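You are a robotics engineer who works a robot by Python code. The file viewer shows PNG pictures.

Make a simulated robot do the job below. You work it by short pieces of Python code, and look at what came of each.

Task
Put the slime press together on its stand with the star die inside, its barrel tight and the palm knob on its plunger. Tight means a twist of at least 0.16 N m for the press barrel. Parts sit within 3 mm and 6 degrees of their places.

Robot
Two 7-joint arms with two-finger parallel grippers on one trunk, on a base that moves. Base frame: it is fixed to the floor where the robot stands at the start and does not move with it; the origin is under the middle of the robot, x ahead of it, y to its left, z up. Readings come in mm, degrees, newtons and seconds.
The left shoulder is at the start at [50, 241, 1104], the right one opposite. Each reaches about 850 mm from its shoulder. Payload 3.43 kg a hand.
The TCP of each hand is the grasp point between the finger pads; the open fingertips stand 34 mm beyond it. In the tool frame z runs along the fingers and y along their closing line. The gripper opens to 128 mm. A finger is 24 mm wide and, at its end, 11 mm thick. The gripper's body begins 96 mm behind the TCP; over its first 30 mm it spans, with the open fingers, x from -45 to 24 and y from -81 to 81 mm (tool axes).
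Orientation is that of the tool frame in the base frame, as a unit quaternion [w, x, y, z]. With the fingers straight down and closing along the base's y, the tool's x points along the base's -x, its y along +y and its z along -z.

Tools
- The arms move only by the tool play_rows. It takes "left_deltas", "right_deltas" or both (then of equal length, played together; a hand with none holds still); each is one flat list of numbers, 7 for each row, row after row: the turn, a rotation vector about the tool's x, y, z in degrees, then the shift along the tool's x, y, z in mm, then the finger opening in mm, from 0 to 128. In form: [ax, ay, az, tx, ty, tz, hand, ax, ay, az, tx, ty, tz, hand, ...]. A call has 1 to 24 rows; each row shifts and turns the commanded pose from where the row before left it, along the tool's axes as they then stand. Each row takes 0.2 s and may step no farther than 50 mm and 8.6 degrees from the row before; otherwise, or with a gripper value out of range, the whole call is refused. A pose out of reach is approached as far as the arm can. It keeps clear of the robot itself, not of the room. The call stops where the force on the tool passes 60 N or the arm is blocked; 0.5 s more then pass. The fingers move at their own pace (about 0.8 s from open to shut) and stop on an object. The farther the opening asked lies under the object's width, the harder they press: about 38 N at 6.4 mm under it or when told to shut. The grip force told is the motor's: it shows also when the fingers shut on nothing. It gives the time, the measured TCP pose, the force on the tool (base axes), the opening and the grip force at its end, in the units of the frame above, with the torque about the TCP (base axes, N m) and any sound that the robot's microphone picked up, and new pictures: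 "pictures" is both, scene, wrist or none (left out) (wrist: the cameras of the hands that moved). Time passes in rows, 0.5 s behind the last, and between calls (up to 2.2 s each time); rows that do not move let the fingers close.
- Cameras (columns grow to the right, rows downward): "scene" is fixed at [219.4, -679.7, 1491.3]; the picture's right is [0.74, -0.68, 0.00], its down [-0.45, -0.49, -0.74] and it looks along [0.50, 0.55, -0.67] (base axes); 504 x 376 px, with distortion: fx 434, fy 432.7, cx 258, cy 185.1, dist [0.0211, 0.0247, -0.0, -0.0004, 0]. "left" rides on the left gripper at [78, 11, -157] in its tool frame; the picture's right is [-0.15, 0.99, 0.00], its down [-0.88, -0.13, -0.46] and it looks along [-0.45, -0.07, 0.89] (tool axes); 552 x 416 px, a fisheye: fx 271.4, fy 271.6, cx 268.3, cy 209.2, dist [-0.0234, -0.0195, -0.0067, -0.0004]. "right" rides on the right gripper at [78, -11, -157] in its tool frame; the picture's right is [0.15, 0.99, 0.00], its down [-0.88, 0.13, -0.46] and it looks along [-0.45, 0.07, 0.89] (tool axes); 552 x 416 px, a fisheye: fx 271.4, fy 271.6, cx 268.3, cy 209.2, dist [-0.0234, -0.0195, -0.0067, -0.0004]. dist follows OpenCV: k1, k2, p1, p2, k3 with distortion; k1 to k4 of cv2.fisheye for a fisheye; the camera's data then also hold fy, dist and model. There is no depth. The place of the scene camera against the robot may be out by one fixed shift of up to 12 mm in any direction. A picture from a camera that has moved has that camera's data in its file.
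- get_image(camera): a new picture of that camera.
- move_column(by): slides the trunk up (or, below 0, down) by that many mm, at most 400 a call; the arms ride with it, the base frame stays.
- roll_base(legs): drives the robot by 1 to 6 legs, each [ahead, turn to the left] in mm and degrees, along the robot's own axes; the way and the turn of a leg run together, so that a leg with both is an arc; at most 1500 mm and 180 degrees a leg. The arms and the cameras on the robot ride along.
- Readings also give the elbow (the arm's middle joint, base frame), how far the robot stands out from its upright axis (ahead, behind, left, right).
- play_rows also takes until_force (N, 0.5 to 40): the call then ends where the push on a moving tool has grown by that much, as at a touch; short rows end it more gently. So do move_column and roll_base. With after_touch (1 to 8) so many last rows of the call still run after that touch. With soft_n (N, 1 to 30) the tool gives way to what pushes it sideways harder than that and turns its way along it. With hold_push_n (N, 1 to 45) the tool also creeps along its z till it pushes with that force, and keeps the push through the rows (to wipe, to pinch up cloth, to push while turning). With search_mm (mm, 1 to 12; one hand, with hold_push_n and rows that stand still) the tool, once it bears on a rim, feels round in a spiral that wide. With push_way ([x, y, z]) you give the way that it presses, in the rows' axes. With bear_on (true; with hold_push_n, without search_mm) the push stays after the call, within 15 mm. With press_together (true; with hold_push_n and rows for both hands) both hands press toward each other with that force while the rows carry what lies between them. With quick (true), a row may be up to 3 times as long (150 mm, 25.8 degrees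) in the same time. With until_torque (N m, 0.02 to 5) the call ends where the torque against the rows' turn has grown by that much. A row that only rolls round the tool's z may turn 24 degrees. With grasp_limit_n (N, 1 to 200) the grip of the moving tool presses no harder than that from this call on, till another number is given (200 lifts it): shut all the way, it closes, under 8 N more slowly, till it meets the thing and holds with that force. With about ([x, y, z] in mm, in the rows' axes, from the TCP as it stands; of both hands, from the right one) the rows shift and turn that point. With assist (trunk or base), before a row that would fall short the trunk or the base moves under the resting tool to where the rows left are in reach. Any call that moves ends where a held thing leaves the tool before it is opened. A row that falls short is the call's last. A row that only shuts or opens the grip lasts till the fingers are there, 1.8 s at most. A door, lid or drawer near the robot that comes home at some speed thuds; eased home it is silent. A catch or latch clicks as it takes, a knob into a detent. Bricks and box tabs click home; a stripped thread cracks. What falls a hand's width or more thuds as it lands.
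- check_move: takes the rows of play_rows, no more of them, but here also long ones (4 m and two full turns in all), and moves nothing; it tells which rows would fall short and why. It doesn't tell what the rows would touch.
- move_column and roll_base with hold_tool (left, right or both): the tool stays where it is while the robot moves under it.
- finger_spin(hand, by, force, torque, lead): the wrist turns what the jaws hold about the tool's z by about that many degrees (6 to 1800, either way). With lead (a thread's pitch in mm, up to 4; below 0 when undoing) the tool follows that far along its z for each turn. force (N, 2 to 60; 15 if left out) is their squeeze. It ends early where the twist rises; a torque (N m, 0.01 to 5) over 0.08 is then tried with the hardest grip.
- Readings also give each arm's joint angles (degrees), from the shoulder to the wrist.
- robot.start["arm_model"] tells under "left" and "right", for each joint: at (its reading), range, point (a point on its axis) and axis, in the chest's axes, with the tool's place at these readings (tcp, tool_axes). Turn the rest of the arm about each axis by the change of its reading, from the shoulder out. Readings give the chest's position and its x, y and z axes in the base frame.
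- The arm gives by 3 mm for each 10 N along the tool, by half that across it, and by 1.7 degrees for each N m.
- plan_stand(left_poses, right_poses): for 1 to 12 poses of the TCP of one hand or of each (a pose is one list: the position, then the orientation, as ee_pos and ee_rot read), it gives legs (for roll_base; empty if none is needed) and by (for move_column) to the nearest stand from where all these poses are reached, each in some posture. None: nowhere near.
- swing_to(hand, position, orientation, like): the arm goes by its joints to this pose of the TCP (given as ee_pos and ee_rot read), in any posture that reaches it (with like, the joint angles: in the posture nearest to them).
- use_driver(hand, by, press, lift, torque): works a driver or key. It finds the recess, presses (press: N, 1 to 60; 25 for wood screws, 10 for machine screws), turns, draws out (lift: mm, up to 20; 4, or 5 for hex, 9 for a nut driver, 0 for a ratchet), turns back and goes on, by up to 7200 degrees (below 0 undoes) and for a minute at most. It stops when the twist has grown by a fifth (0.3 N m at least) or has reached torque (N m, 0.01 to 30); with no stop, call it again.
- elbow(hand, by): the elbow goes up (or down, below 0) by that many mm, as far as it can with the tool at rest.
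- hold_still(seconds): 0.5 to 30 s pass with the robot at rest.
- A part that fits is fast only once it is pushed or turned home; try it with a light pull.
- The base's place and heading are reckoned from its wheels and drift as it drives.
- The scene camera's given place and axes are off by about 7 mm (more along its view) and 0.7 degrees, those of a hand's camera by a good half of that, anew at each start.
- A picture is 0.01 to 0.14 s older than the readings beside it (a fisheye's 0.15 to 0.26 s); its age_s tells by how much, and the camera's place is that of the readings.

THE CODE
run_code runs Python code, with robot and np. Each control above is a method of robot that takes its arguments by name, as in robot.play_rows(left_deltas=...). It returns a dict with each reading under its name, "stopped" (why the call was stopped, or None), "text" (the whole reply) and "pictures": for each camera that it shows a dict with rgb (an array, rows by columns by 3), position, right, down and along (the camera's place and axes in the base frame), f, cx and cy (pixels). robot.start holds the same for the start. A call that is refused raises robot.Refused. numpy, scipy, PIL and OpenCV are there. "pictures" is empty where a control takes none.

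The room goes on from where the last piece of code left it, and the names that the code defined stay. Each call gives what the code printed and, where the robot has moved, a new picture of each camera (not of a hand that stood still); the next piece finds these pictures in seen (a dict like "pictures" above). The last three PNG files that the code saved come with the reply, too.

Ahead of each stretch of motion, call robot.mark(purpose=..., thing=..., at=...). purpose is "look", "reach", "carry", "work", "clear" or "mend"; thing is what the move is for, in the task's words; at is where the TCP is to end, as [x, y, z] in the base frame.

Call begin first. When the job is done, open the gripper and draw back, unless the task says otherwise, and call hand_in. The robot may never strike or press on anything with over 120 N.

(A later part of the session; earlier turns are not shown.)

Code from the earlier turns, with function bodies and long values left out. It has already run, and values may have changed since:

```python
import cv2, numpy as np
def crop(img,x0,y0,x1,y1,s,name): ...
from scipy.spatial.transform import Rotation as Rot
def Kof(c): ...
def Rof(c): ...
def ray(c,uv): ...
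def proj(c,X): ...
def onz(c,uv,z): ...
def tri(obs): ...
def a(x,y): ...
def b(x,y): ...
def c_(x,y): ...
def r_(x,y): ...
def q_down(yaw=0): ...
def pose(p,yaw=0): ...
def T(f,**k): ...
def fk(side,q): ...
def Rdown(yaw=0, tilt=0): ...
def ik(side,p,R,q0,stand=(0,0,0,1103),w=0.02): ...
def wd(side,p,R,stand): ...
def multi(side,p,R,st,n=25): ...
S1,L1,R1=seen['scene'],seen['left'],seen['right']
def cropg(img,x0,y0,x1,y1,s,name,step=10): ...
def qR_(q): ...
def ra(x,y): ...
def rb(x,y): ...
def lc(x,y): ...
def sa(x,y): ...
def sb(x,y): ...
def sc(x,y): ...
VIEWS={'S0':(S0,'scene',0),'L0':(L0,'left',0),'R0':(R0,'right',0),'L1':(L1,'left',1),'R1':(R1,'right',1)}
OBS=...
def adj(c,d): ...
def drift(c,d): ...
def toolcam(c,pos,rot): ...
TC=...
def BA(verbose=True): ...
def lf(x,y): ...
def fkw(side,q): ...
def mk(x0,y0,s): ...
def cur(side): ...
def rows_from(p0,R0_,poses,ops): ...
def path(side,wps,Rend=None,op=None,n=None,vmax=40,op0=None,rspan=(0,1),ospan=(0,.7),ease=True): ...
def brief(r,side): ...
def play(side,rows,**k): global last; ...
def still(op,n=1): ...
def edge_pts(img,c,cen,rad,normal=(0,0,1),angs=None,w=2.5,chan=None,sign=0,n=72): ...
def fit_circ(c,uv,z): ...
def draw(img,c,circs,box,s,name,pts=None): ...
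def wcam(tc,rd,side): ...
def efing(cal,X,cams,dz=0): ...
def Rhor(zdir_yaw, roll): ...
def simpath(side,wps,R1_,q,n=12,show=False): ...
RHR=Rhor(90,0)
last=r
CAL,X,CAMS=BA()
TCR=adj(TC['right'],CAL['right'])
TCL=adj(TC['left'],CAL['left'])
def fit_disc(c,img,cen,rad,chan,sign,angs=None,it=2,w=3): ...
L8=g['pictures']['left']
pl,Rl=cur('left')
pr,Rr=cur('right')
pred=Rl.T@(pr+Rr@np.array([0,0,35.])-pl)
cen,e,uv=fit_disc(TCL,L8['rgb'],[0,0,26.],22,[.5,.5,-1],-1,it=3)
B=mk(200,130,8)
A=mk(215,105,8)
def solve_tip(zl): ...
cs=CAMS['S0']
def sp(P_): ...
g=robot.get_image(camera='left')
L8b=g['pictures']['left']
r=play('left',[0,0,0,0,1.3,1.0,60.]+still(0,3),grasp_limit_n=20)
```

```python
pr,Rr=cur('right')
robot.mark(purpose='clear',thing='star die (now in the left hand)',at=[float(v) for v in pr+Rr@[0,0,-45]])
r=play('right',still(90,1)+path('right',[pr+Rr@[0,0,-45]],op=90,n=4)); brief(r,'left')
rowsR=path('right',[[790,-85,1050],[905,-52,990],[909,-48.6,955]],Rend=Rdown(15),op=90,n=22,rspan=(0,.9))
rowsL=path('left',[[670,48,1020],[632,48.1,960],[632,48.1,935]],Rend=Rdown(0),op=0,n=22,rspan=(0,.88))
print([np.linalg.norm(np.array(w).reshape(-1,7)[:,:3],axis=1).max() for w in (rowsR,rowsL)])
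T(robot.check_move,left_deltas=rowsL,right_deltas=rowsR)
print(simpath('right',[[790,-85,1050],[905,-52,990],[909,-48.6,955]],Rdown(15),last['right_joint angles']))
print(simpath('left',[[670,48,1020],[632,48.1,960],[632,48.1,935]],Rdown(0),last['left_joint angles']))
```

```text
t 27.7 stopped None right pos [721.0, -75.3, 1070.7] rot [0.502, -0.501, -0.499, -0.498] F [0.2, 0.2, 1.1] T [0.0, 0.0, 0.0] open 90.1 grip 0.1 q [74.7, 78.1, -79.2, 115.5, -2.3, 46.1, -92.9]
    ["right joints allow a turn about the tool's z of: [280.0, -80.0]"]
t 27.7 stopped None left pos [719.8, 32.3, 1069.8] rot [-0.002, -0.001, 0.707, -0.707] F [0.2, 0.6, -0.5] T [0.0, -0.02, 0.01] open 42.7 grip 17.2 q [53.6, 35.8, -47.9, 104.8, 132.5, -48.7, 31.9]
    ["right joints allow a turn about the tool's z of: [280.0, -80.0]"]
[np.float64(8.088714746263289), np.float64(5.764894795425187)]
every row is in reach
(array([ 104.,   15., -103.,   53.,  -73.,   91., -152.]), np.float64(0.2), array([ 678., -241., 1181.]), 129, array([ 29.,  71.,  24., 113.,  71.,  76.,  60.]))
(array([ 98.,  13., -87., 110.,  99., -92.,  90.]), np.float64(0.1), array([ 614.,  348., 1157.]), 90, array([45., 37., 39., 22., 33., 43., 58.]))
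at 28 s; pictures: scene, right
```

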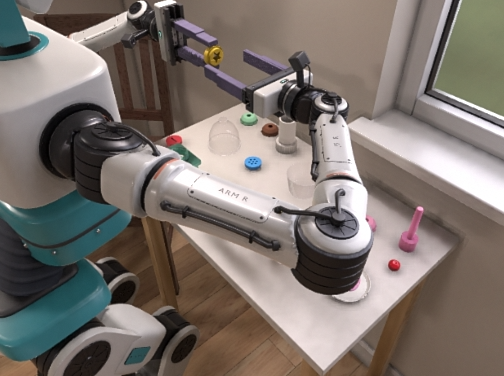

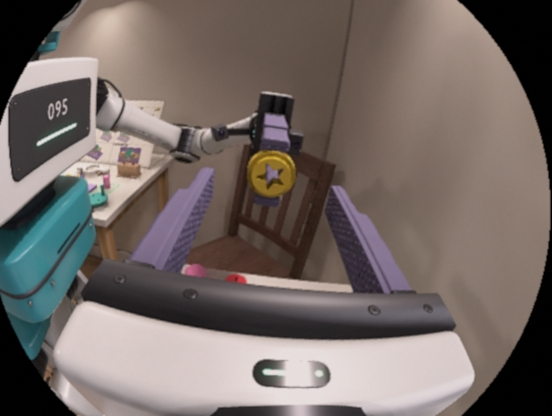

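```python
print('wall foot',[onz(CAMS['L1'],u,0).round(0).tolist() for u in [(290,144),(320,144)]], [onz(CAMS['R1'],u,0).round(0).tolist() for u in [(90,124),(50,121)]])
print('sill corner',tri([(CAMS['S0'],(346,125)),(CAMS['L1'],(56,237))]))
cropg(L1['rgb'],0,120,360,300,4,'a.png')
```

```text
wall foot [[999.0, 271.0, 0.0], [1000.0, 408.0, 0.0]] [[935.0, -1091.0, 0.0], [951.0, -1459.0, 0.0]]
sill corner (array([ 928.78982808, -208.45312345,  896.36147112]), [array([-2.4,  2.7]), array([-1.1,  4.2])])
at 28 s; pictures: a.png
```

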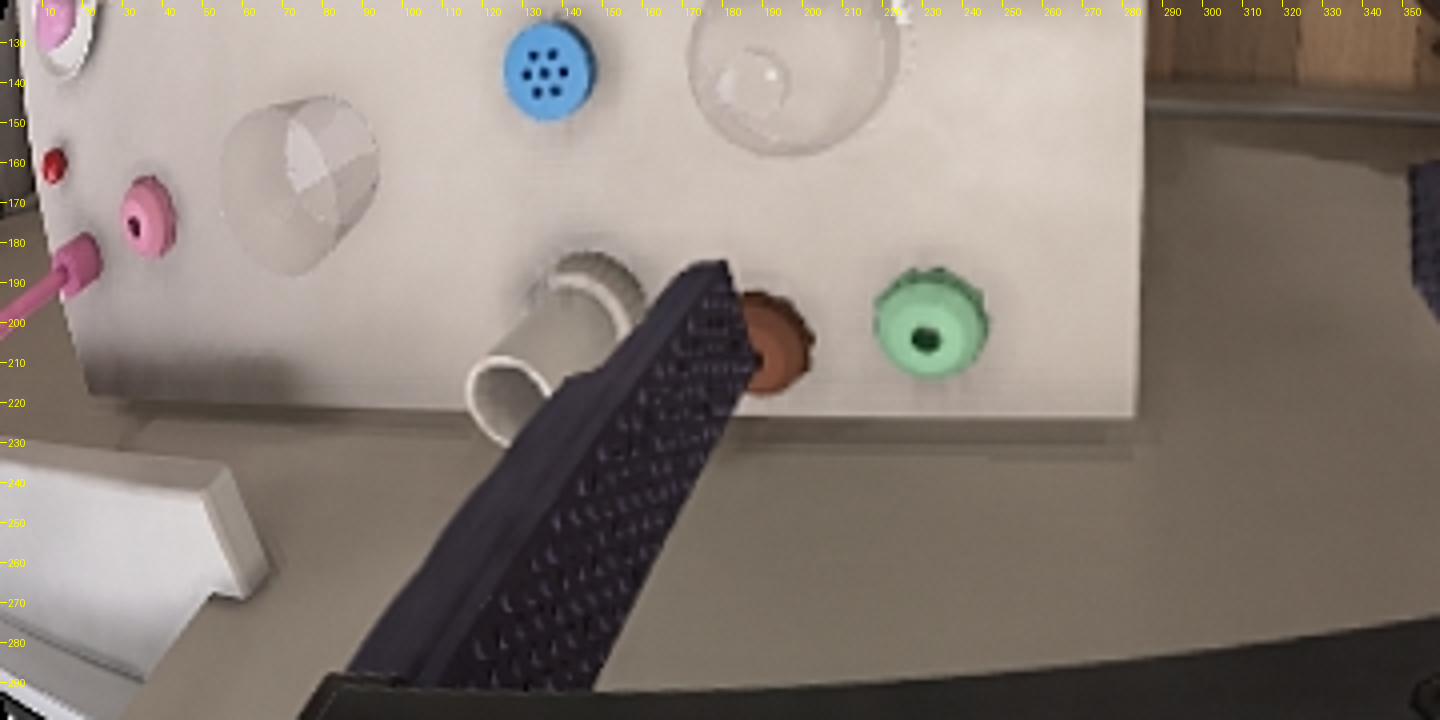

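```python
print('sill front',tri([(CAMS['S0'],(346,125)),(CAMS['L1'],(50.5,242.5))]))
print('sill at wall',tri([(CAMS['S0'],(362,118)),(CAMS['L1'],(61,269))]))
import itertools
def boxpts(xr,yr,zr,n=3): return np.array(list(itertools.product(np.linspace(*xr,n),np.linspace(*yr,n),np.linspace(*zr,n))))
def handpts(side,op=90):
    an=np.radians(np.arange(0,360,30))
    cyl=np.concatenate([np.c_[55*np.cos(an),55*np.sin(an),z+0*an] for z in (-180,-236,-280)])
    cy=11 if side=='left' else -11
    return np.concatenate([boxpts((-26,26),(-81,81),(-150,-96)),boxpts((-55,-24),(-20,20),(-150,-96)),cyl,boxpts((60,105),(cy-20,cy+20),(-180,-145)),boxpts((-12,12),(-op/2-15,op/2+15),(-96,34))])
def poses_of(side,rows):
    p,R=cur(side); out=[]
    for w in np.array(rows).reshape(-1,7):
        p=p+R@w[3:6]; R=R@Rot.from_rotvec(np.radians(w[:3])).as_matrix(); out.append((p,R))
    return out
from scipy.spatial.distance import cdist
rowsR=path('right',[[790,-85,1050],[890,-55,1000],[909,-48.6,950]],Rend=Rdown(8),op=90,n=22,rspan=(0,.87))
print(np.linalg.norm(np.array(rowsR).reshape(-1,7)[:,:3],axis=1).max())
for (p,R),(p2,R2_) in zip(poses_of('right',rowsR),poses_of('left',rowsL)):
    a_=p+handpts('right')@R.T; b_=p2+handpts('left',44)@R2_.T
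    print(p.round(0),'maxx',a_[:,0].max().round(0),'minz',a_[:,2].min().round(0),b_[:,2].min().round(0),'gap',cdist(a_,b_).min().round(0))
T(robot.check_move,left_deltas=rowsL,right_deltas=rowsR)
print(simpath('right',[[790,-85,1050],[890,-55,1000],[909,-48.6,950]],Rdown(8),last['right_joint angles']))
```

```text
sill front (array([ 927.28625189, -213.88264095,  906.08101183]), [array([-0.4,  0.5]), array([-0.2,  0.7])])
sill at wall (array([ 986.00741379, -217.97466488,  903.72820019]), [array([ 0.4, -0.6]), array([ 0.2, -0.8])])
8.089715642054799
[ 724.  -76. 1070.] maxx 809.0 minz 1016.0 990.0 gap 42.0
[ 730.  -78. 1069.] maxx 821.0 minz 1018.0 992.0 gap 44.0
[ 739.  -80. 1066.] maxx 839.0 minz 1020.0 995.0 gap 48.0
[ 751.  -82. 1063.] maxx 861.0 minz 1024.0 999.0 gap 55.0
[ 764.  -84. 1059.] maxx 883.0 minz 1025.0 1004.0 gap 65.0
[ 777.  -85. 1055.] maxx 911.0 minz 1015.0 995.0 gap 78.0
[ 790.  -85. 1050.] maxx 934.0 minz 1005.0 987.0 gap 90.0
[ 803.  -84. 1045.] maxx 953.0 minz 997.0 979.0 gap 104.0
[ 816.  -82. 1041.] maxx 968.0 minz 990.0 972.0 gap 120.0
[ 828.  -78. 1036.] maxx 981.0 minz 983.0 965.0 gap 137.0
[ 841.  -74. 1031.] maxx 990.0 minz 978.0 958.0 gap 157.0
[ 853.  -70. 1026.] maxx 994.0 minz 973.0 952.0 gap 175.0
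[ 864.  -65. 1020.] maxx 994.0 minz 969.0 947.0 gap 188.0
[ 875.  -61. 1013.] maxx 992.0 minz 965.0 941.0 gap 175.0
[ 886.  -57. 1005.] maxx 986.0 minz 960.0 935.0 gap 164.0
[894. -54. 994.] maxx 974.0 minz 954.0 929.0 gap 153.0
[900. -52. 983.] maxx 959.0 minz 948.0 924.0 gap 143.0
[903. -51. 973.] maxx 961.0 minz 939.0 917.0 gap 141.0
[906. -50. 964.] maxx 963.0 minz 930.0 911.0 gap 142.0
[908. -49. 957.] maxx 965.0 minz 923.0 906.0 gap 143.0
[909. -49. 953.] maxx 966.0 minz 919.0 903.0 gap 143.0
[909. -49. 950.] maxx 966.0 minz 916.0 901.0 gap 143.0
every row is in reach
(array([ 103.,   15., -103.,   53.,  -74.,   90., -144.]), np.float64(0.1), array([ 679., -242., 1178.]), 125, array([29., 64., 24., 92., 72., 69., 53.]))
at 28 s; pictures: scene
```

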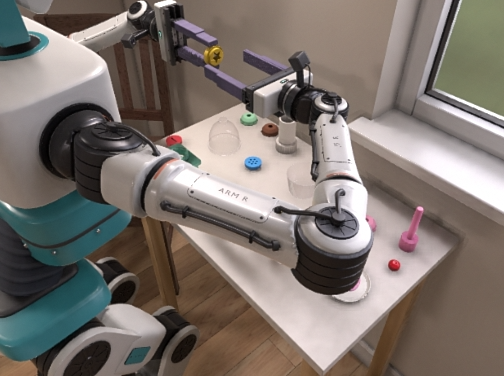

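```python
def repath(side,rows,Rfun):
    ps=poses_of(side,rows); p0,R0_=cur(side); n=len(ps)
    tot=Rot.from_matrix(R0_.T@ps[-1][1]).magnitude()
    new=[(p,Rfun(Rot.from_matrix(R0_.T@R).magnitude()/tot)) for p,R in ps]
    return rows_from(p0,R0_,new,np.array(rows).reshape(-1,7)[:,6])
pr,Rr=cur('right')
def Rf(s):
    R=(Rot.from_euler('z',8*s,degrees=True)*Rot.from_euler('x',-90*s,degrees=True)).as_matrix()@RHR@Rot.from_euler('z',-90*s,degrees=True).as_matrix()
    return R@Rot.from_rotvec(Rot.from_matrix(RHR.T@Rr).as_rotvec()*(1-s)).as_matrix()
print(np.abs(Rf(1)-Rdown(8)).max())
rowsR=repath('right',path('right',[[790,-85,1050],[880,-57,1005],[909,-48.6,950]],Rend=Rdown(8),op=90,n=24,rspan=(0,.88)),Rf)
rowsL=path('left',[[670,48,1020],[632,48.1,960],[632,48.1,935]],Rend=Rdown(0),op=0,n=24,rspan=(0,.88))
mx=np.linalg.norm(np.array(rowsR).reshape(-1,7)[:,:3],axis=1).max(); print(mx)
mxx=0;gap=1e9
for (p,R),(p2,R2_) in zip(poses_of('right',rowsR),poses_of('left',rowsL)):
    a_=p+handpts('right')@R.T; b_=p2+handpts('left',44)@R2_.T; mxx=max(mxx,a_[:,0].max()); gap=min(gap,cdist(a_,b_).min())
print(mxx,gap)
ck=T(robot.check_move,left_deltas=rowsL,right_deltas=rowsR)
if mx<8.5 and mxx<970 and gap>35 and 'every row is in reach' in ck['text']:
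    robot.mark(purpose='carry',thing='star die to the stand (right hand goes on to the barrel)',at=[632,48.1,935])
    r=robot.play_rows(left_deltas=rowsL,right_deltas=rowsR); last=r; brief(r,'right'); brief(r,'left'); print(r['left_elbow'],r['right_elbow'],r['chest position'])
```

```text
2.498001805406602e-16
7.814123709577887
966.2482057999877 41.36702860971754
every row is in reach
t 32.8 stopped None right pos [910.3, -47.6, 949.2] rot [0.0, -0.069, 0.998, 0.0] F [0.8, 0.2, 0.3] T [0.01, 0.02, 0.0] open 90.1 grip 0.0 q [101.4, 14.5, -97.4, 51.7, -78.5, 93.4, -144.4]
    ["left joints allow a turn about the tool's z of: [260.0, -120.0]", "right joints allow a turn about the tool's z of: [320.0, -20.0]"]
t 32.8 stopped None left pos [631.8, 46.3, 935.5] rot [0.002, 0.0, 1.0, -0.001] F [0.3, 1.1, -0.6] T [-0.04, 0.02, 0.0] open 42.7 grip 17.7 q [100.4, 13.1, -87.6, 109.5, 100.8, -91.0, 90.1]
    ["left joints allow a turn about the tool's z of: [260.0, -120.0]", "right joints allow a turn about the tool's z of: [320.0, -20.0]"]
[609.6, 349.3, 1163.9] [678.5, -239.2, 1163.0] [297.1, 16.9, 1105.1]
at 33 s; pictures: scene, right, left
```

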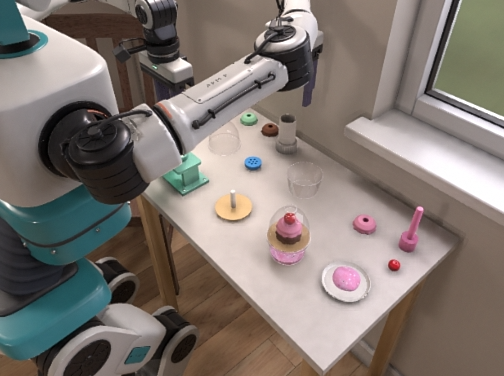

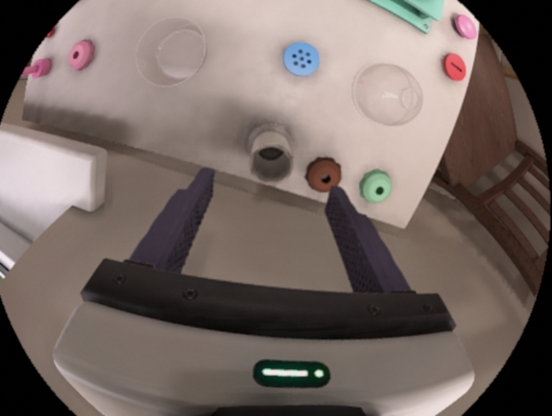

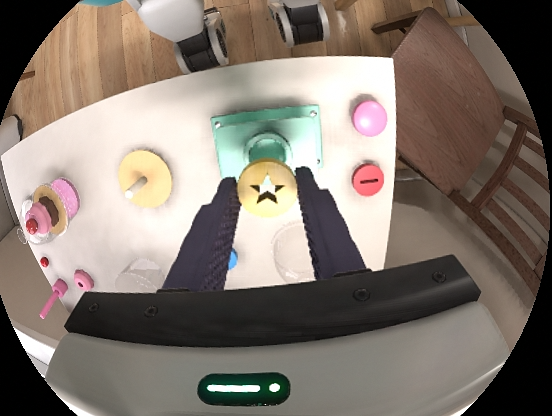

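```python
L9,R9=seen['left'],seen['right']; rd9=last
cropg(L9['rgb'],200,90,340,230,8,'a.png')
cropg(L9['rgb'],310,45,410,210,6,'b.png')
cropg(R9['rgb'],230,10,490,240,5,'c.png')
```

```text
at 33 s; pictures: a.png, b.png, c.png
```

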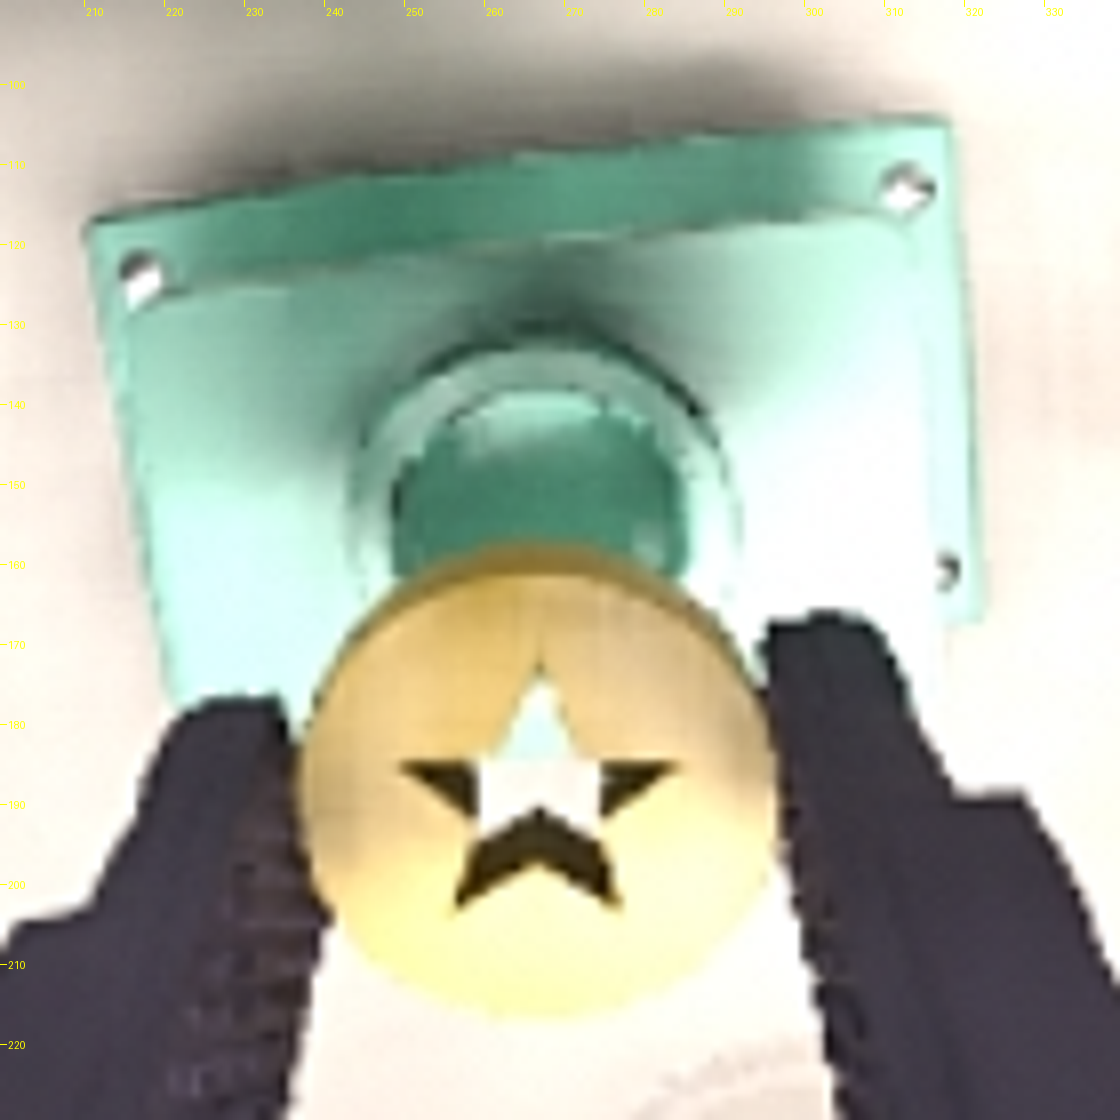

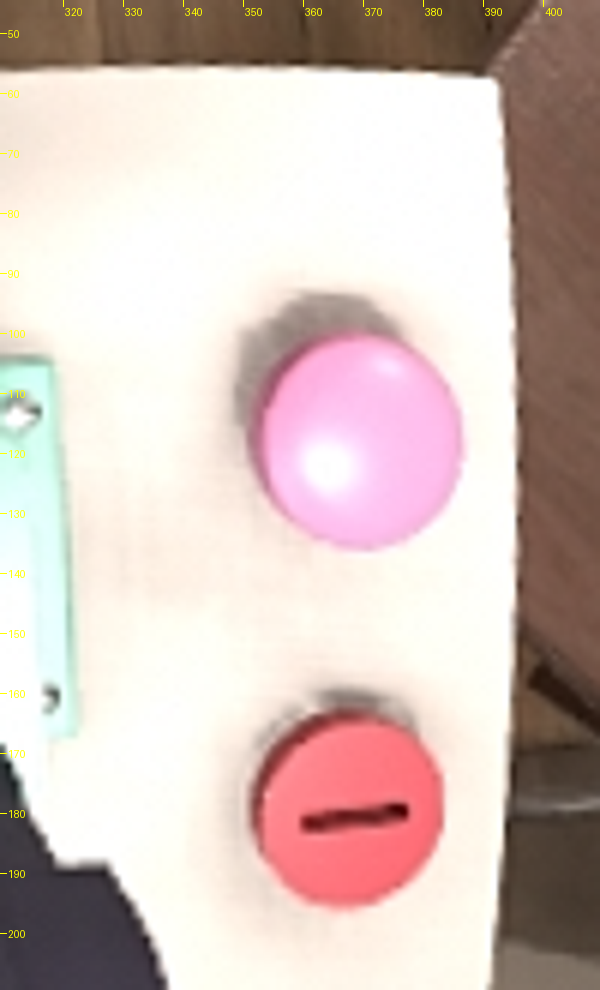

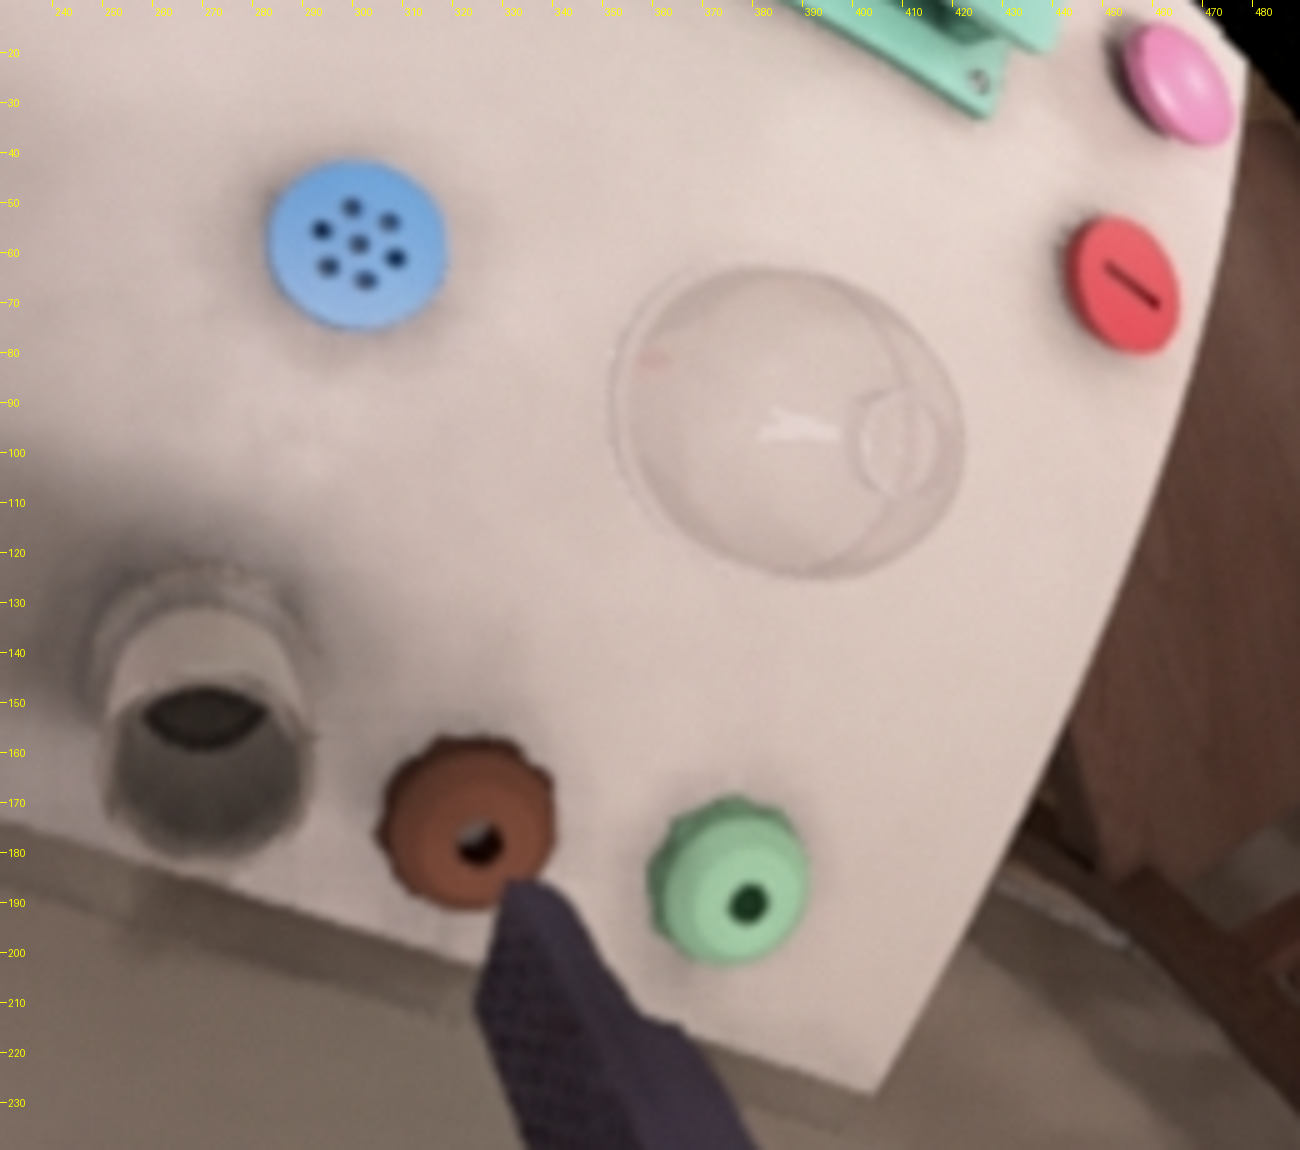

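```python
A=mk(200,90,8);B=mk(310,45,6);C=mk(230,10,5)
VIEWS['L9']=(L9,'left',1);VIEWS['R9']=(R9,'right',1)
inner=np.array([A(392,505),A(393,555),A(425,442),A(480,402),A(540,389),A(605,402),A(660,448),A(686,510),A(689,550)])
outer=np.array([A(348,520),A(360,455),A(400,393),A(470,354),A(540,343),A(620,360),A(690,411),A(730,470),A(742,530)])
c=adj(L9,CAL['left']); fi=fit_circ(c,inner,831.2); fo=fit_circ(c,outer,831.2); print(fi,fo)
cn=(fi[0][:2]+fo[0][:2])/2
OBS['neck']['L9']=tuple(proj(c,[*cn,831.2]))
for k,v in {'sNR':A(141,277),'sNL':A(908,188),'red':B(355,817),'knob':B(361,443),'cNL':B(497,78)}.items(): OBS[k]['L9']=v
for k,v in {'blue':C(359,244),'red':C(1132,285),'knob':C(1181,83),'sFL':C(979,81),'green':C(748,904),'brown':C(479,843),'cFL':C(876,1094)}.items(): OBS[k]['R9']=v
c=adj(R9,CAL['right']); fb=fit_circ(c,np.array([C(113,770),C(301,770),C(205,686),C(205,860),C(145,710),C(267,708),C(140,835),C(275,835)]),853.4); print('barrel bore',fb)
OBS['btop']['R9']=tuple(proj(c,[*fb[0][:2],853.4]))
CAL,X,CAMS=BA()
TCR=adj(TC['right'],CAL['right']); TCL=adj(TC['left'],CAL['left'])
pl,Rl=cur('left')
top=np.array([A(298,790),A(781,790),A(540,574),A(540,1022),A(370,640),A(710,640),A(370,950),A(715,950)])
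for z in (25,26,27): print('die in tool',z,fit_circ(TCL,top,z))
print('star centre',onz(TCL,(np.array([A(540,655),A(398,762),A(684,762),A(455,912),A(622,912)])).mean(0),26))
zn=(Rl.T@(X['neck']-pl)); print('neck in tool by readings',zn)
print('neck in tool by picture',fit_circ(TCL,inner,zn[2]),fit_circ(TCL,outer,zn[2]))
draw(L9['rgb'],TCL,[([*fit_circ(TCL,inner,zn[2])[0][:2],zn[2]],18),([*fit_circ(TCL,inner,zn[2])[0][:2],zn[2]],23.5),([*fit_circ(TCL,top,26)[0][:2],26],22),([*fit_circ(TCL,top,26)[0][:2],35],22)],(225,120,310,225),10,'a.png')
```

```text
(array([630.22546555,  48.9094212 ,  18.24190737]), np.float64(0.1189949545214968)) (array([630.53233938,  49.09032929,  24.27722129]), np.float64(0.30555073946198813))
barrel bore (array([908.36982514, -46.66410073,  18.28040086]), np.float64(0.22228858081526431))
cost 59.22508827896224 323
scene [ 1.55 13.55  4.24 -0.3   0.31 -0.04] sd [2.63 2.62 1.84 0.16 0.16 0.14]
left [ 3.71  1.46  4.86  0.27 -0.28 -0.19] sd [0.48 0.41 0.56 0.09 0.1  0.08]
right [-0.7  -2.77 -4.82 -0.28 -0.02 -0.04] sd [0.51 0.5  0.68 0.1  0.1  0.07]
drift [-5.04  0.33 -0.19]
cNL [536.  220.3 758.2] [0.7 0.8 0.8] {'R0': [0.3, 0.8], 'R1': [-0.7, -0.2]}
cNR [ 515.5 -519.1  758.3] [0.6 0.7 0.7] {}
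cFL [973.5 207.5 758.2] [1.  0.9 0.8] {}
sNL [602.3 106.2 768.9] [0.6 0.6 0.8] {}
sNR [599.8  -7.8 768.8] [0.6 0.5 0.7] {'L0': [-0.2, -0.6]}
sFL [662.7 104.6 768.9] [0.7 0.6 0.8] {}
sFR [658.9  -9.7 768.9] [0.7 0.7 0.8] {}
red [695.5 171.8 773.2] [0.6 0.6 0.7] {}
blue [790.6 -43.6 773.3] [0.6 0.5 0.7] {}
star [ 571.3 -433.2  773.2] [0.6 0.6 0.8] {}
neck [631.1  48.6 831.1] [0.5 0.5 0.7] {'L7': [0.6, -0.4]}
knob [612.  172.5 781.3] [0.6 0.6 1.1] {'S0': [0.2, 0.6], 'R9': [0.7, -0.2]}
cherry [ 780.2 -476.9  768.6] [1.  0.9 1.2] {}
cherry2 [ 650.9 -302.2  863.6] [0.6 0.7 0.9] {}
peg [ 652.5 -128.4  814.2] [0.5 0.6 0.7] {}
green [920.8 116.9 778.8] [0.8 0.7 0.9] {}
brown [928.2  34.9 778.8] [0.8 0.7 0.9] {}
btop [908.4 -47.1 853.2] [0.7 0.6 1.1] {}
ptop [ 849.1 -463.4  873.1] [1.1 0.9 1.2] {}
proot [ 849.1 -464.   789.1] [1.5 1.  1.7] {}
star2 [ 577.9 -424.4  773.3] [0.6 0.5 0.8] {}
die in tool 25 (array([ 0.09204564, -0.12527009, 21.58670044]), np.float64(0.15277272650405557))
die in tool 26 (array([-0.3243592 , -0.19662883, 21.70759903]), np.float64(0.1536331240135382))
die in tool 27 (array([-0.74076371, -0.26798848, 21.82849771]), np.float64(0.15449360265484327))
star centre [ 0.25071176 -0.13476843 26.        ]
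neck in tool by readings [  1.08359174   2.51582521 104.37939212]
neck in tool by picture (array([ 3.00973928, -0.36036084, 18.35671027]), np.float64(0.11802955136764542)) (array([ 2.68324301, -0.1854911 , 24.44215358]), np.float64(0.3122331578750292))
at 33 s; pictures: a.png
```

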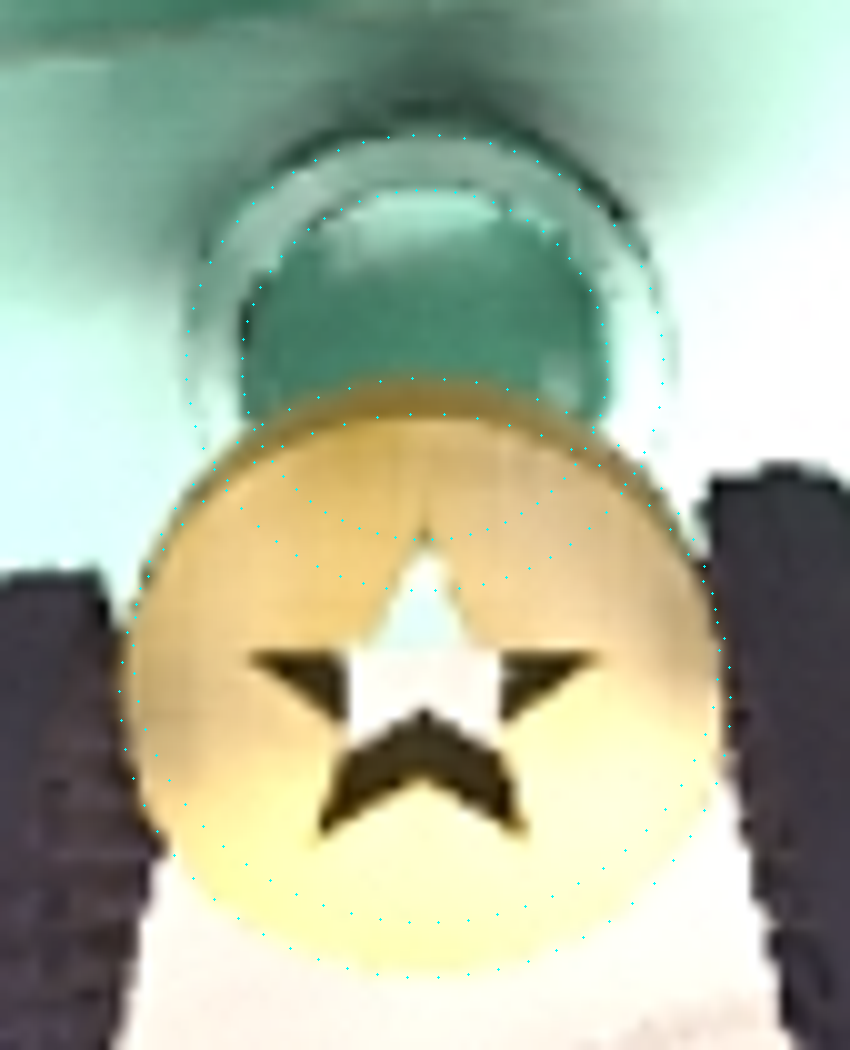

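```python
pl,Rl=cur('left')
tgt=pl+Rl@np.array([3.0,-0.1,55])
robot.mark(purpose='carry',thing='star die into the neck of the stand',at=[630.5,48,866])
r=play('left',path('left',[pl+Rl@np.array([2.5,-0.1,30]),tgt],op=0,n=8)+still(0,1))
L10=robot.get_image(camera='left')['pictures']['left']; rd10=last
cropg(L10['rgb'],190,100,350,240,7,'a.png')
```

```text
t 34.7 stopped None left pos [629.7, 47.3, 880.2] rot [0.002, 0.0, 1.0, -0.001] F [0.4, 0.1, 0.5] T [0.01, -0.03, 0.0] open 42.7 grip 17.9 q [95.1, 13.0, -92.6, 111.5, 93.8, -86.7, 91.5]
    ["left joints allow a turn about the tool's z of: [260.0, -80.0]"]
at 35 s; pictures: scene, left, a.png
```

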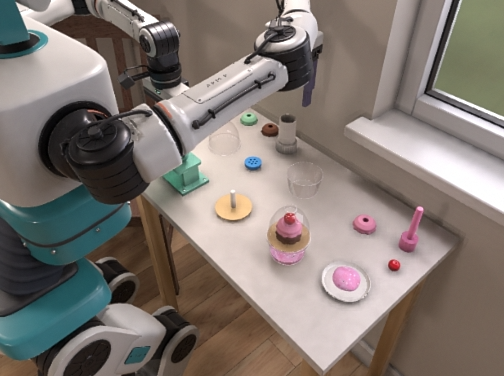

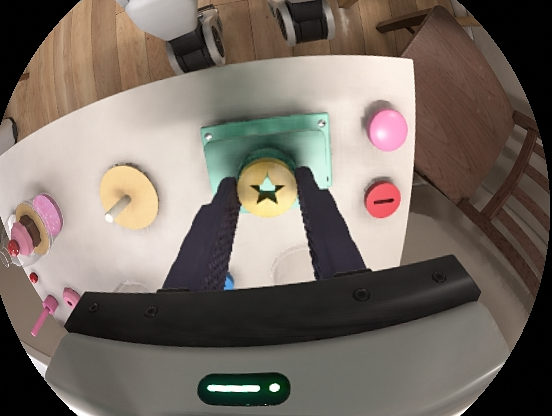

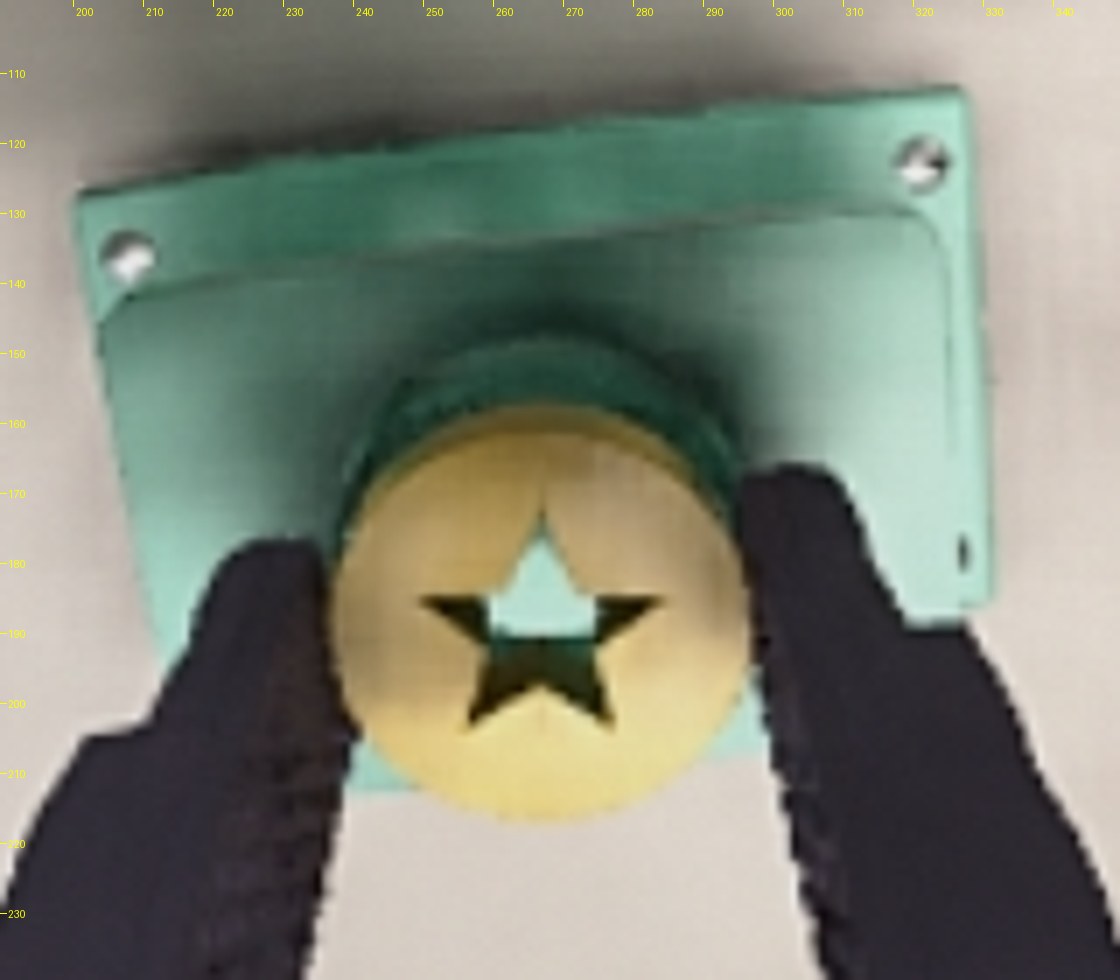

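```python
A9=mk(200,90,8);A=mk(190,100,7)
pl,Rl=cur('left')
def screw_tool(uv,rd,key):
    p=np.array(rd['left_ee_pos']);R=qR_(rd['left_ee_rot']); return onz(TCL,uv,(R.T@(X[key]-p))[2])
s9=np.array([screw_tool(A9(141,277),rd9,'sNR'),screw_tool(A9(908,188),rd9,'sNL')]); s10=np.array([screw_tool(A(128,256),rd10,'sNR'),screw_tool(A(922,163),rd10,'sNL')])
print(s9.round(2),s10.round(2)); neck10=np.array([2.85,-0.3,104.4])+(s10-s9).mean(0); print('neck in tool now',neck10)
print(fit_circ(TCL,np.array([A(335,530),A(350,470),A(410,385),A(470,350),A(540,335),A(620,350),A(690,395),A(735,455)]),neck10[2]))
draw(L10['rgb'],TCL,[(neck10,24.4),([-.3,-.2,26],21.8)],(225,135,310,225),11,'a.png')
```

```text
[[ 35.4  -56.14 166.64]
 [ 31.82  58.14 166.35]] [[ 31.91 -56.12 111.35]
 [ 28.5   57.36 111.06]]
neck in tool now [-0.55814597 -0.68287328 49.11095295]
(array([ 1.81327263,  0.15275543, 23.5855225 ]), np.float64(0.16575470648844437))
at 35 s; pictures: a.png
```

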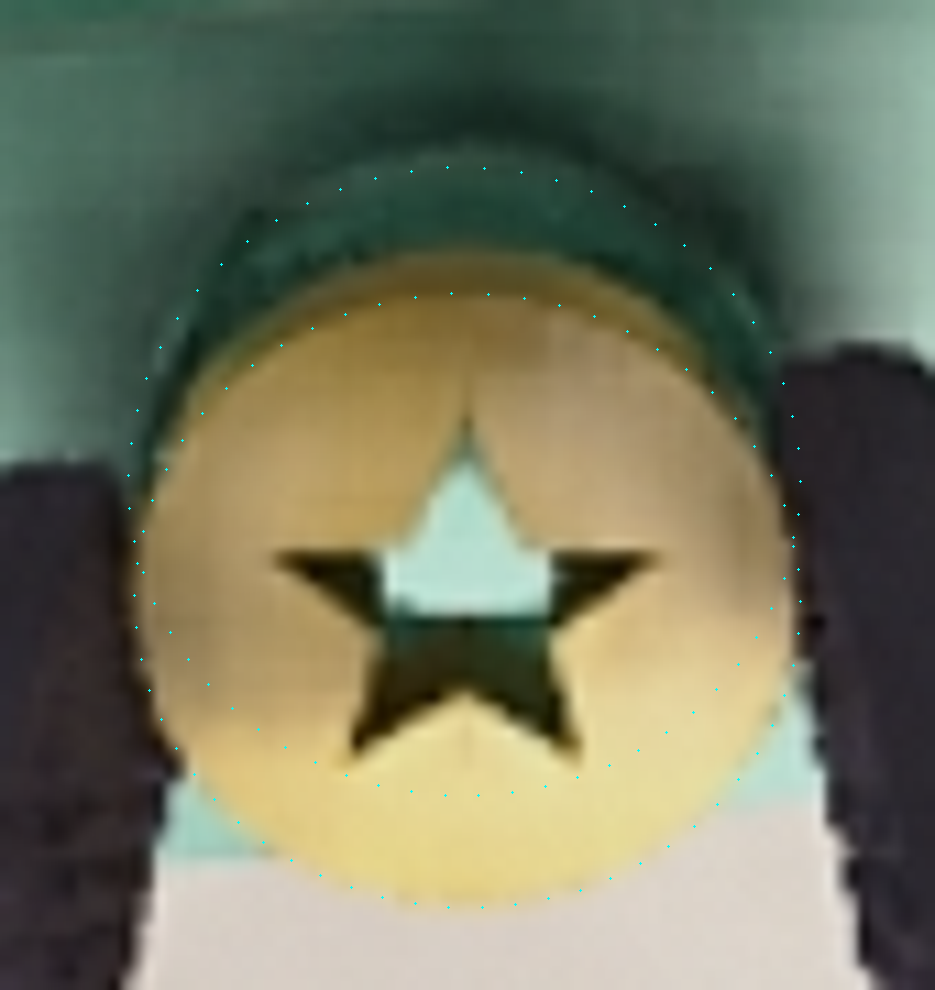

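```python
robot.mark(purpose='carry',thing='star die into the neck of the stand',at=[629.3,47.3,866])
rows=[0,0,0,0.6,0,3,0]+[0,0,0,0,0,2,0]*8
r=play('left',[float(v) for v in rows],until_force=4)
```

```text
t 36.6 stopped stopped in row 7 (left hand): the force on the tool changed by as much as was asked; the commanded pose now lies on the row's line, as far along as the tool got left pos [630.0, 45.9, 870.4] rot [0.002, 0.0, 1.0, -0.001] F [0.0, -0.3, 0.2] T [0.02, -0.01, 0.04] open 42.7 grip 17.4 q [94.6, 12.8, -94.3, 111.3, 92.7, -85.2, 91.6]
    ["left joints allow a turn about the tool's z of: [260.0, -80.0]", "stopped in row 7 (left hand): the force on the tool changed by as much as was asked; the commanded pose now lies on the row's line, as far along as the tool got"]
at 37 s; pictures: scene, left
```

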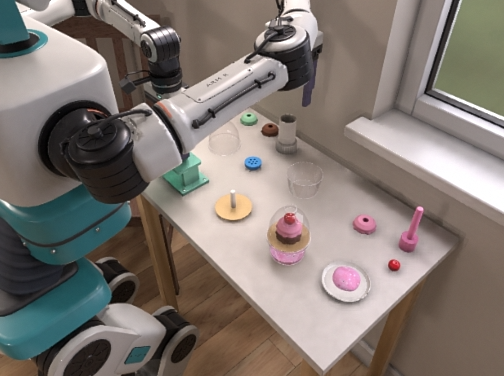

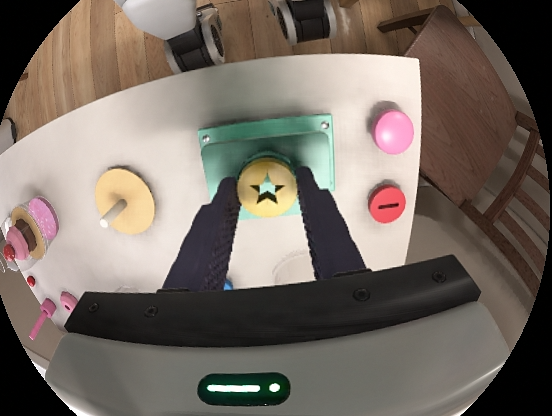

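```python
L11=robot.get_image(camera='left')['pictures']['left']; rd11=last
print(L9['position'],L10['position'],L11['position'])
cropg(L11['rgb'],190,100,350,240,7,'a.png')
im=np.clip((L11['rgb']/255.)**0.55*255,0,255).astype(np.uint8)
cropg(im,225,135,310,225,11,'b.png')
```

```text
[ 553.9   59.2 1091. ] [ 551.2   58.9 1037.5] [ 552.2   59.3 1027.6]
at 37 s; pictures: a.png, b.png
```

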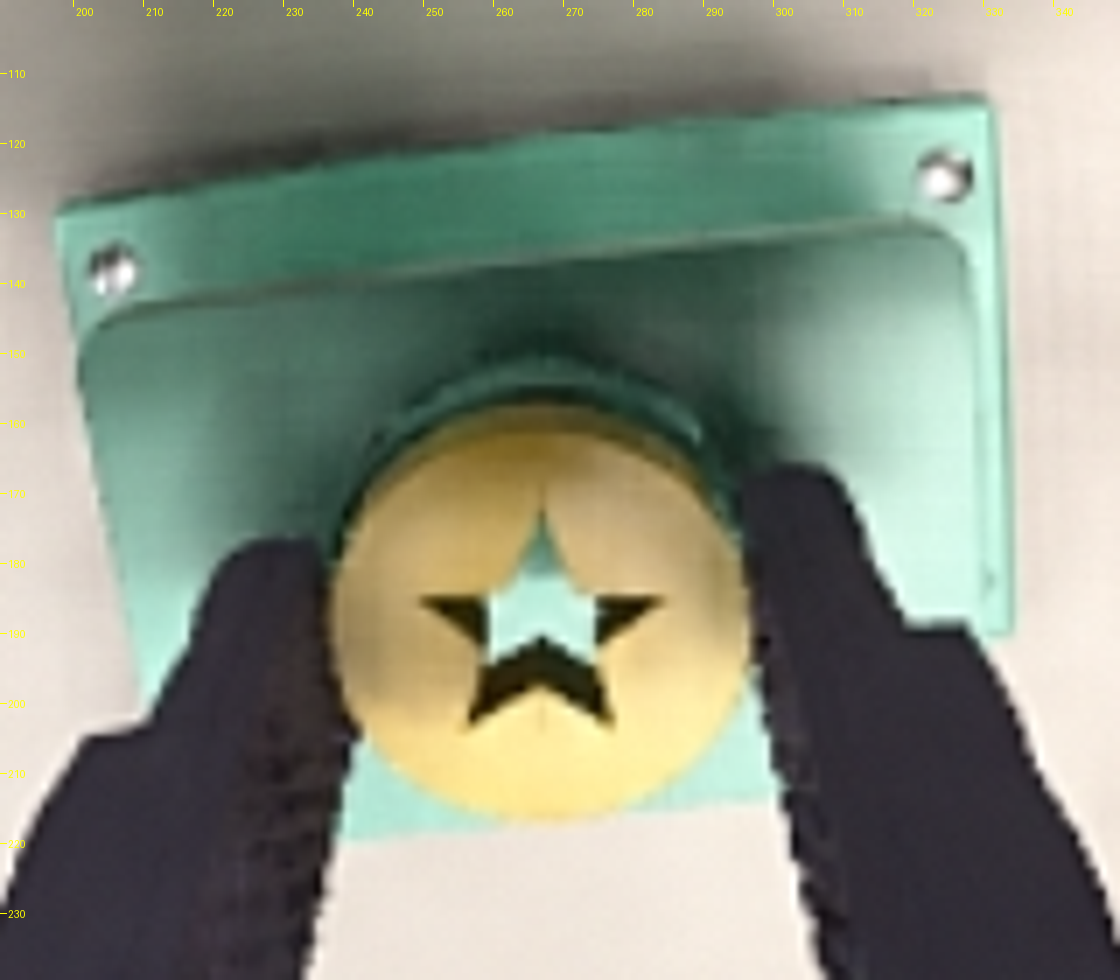

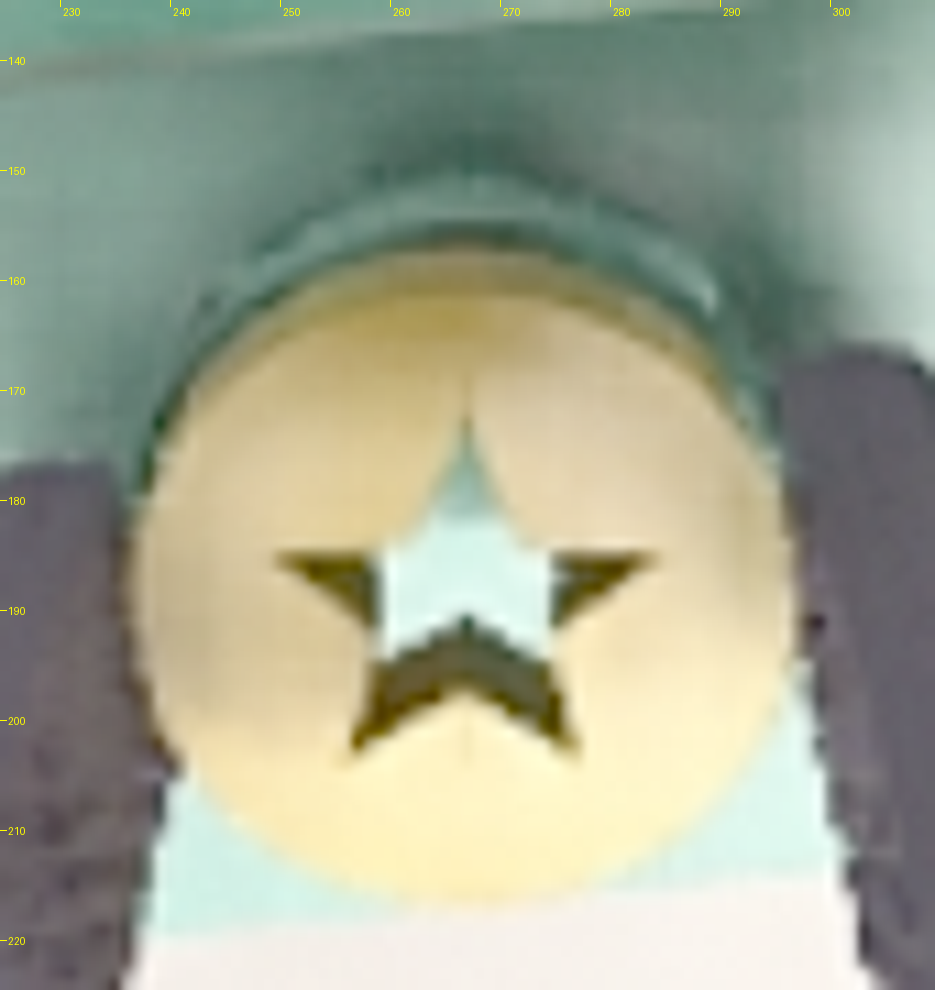

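```python
robot.mark(purpose='work',thing='star die: seat it in the neck',at=[629.3,47,866])
r=play('left',still(0,6),hold_push_n=6,search_mm=3)
L12=robot.get_image(camera='left')['pictures']['left']; rd12=last
im=np.clip((L12['rgb']/255.)**0.55*255,0,255).astype(np.uint8)
cropg(im,225,135,310,225,11,'b.png'); print(L12['position'])
```

```text
t 41.8 stopped stopped in row 6 (left hand): it sank and bears again, or is held from two sides; the commanded pose is now the measured one left pos [628.2, 47.7, 869.9] rot [0.009, -0.009, 1.0, -0.007] F [0.7, -1.0, -0.6] T [0.0, -0.03, -0.02] open 42.7 grip 16.8 q [94.3, 13.7, -93.9, 112.7, 91.7, -84.9, 93.1]
    ["left joints allow a turn about the tool's z of: [260.0, -80.0]", 'the left tool went since the first touch: [-1.0, 1.5, 0.3]', 'stopped in row 6 (left hand): it sank and bears again, or is held from two sides; the commanded pose is now the measured one']
[ 547.    60.4 1025.9]
at 42 s; pictures: scene, b.png
```

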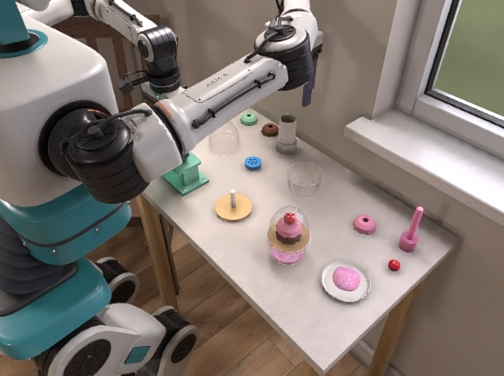

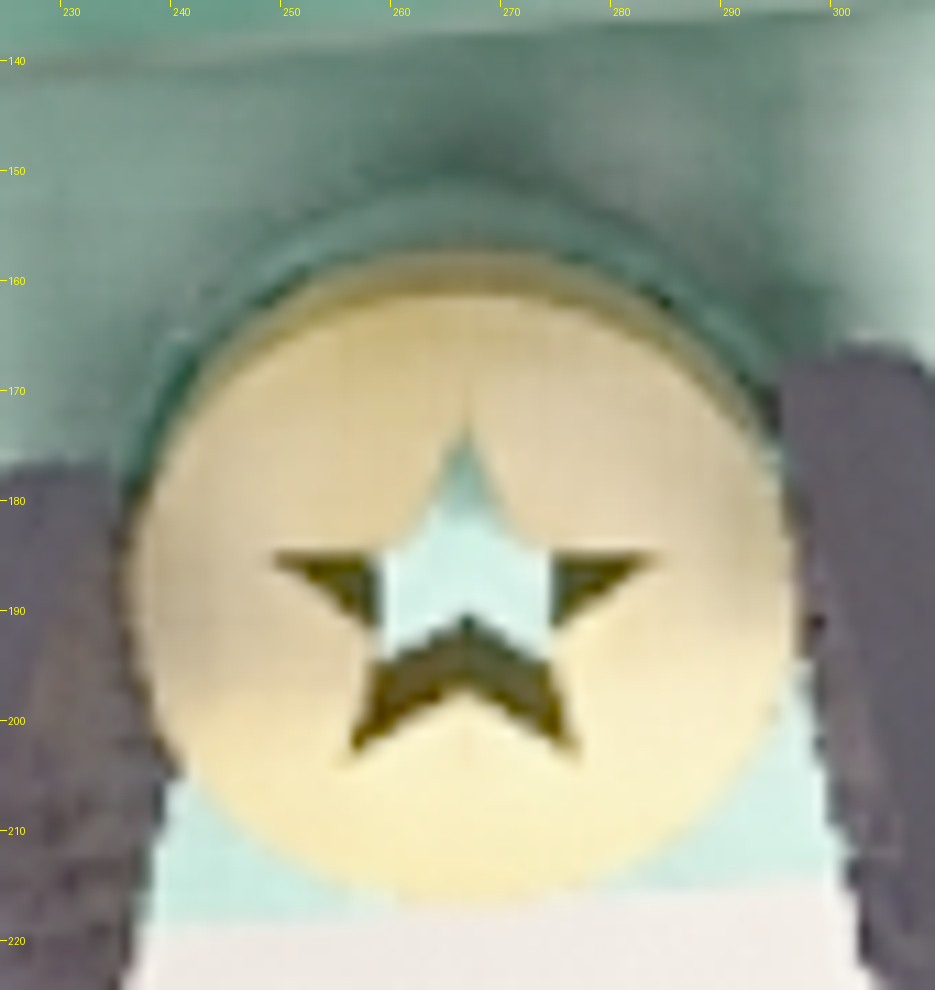

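```python
cropg(L12['rgb'],190,45,430,235,5,'a.png')
cropg(L12['rgb'],10,150,170,300,6,'b.png')
```

```text
at 42 s; pictures: a.png, b.png
```

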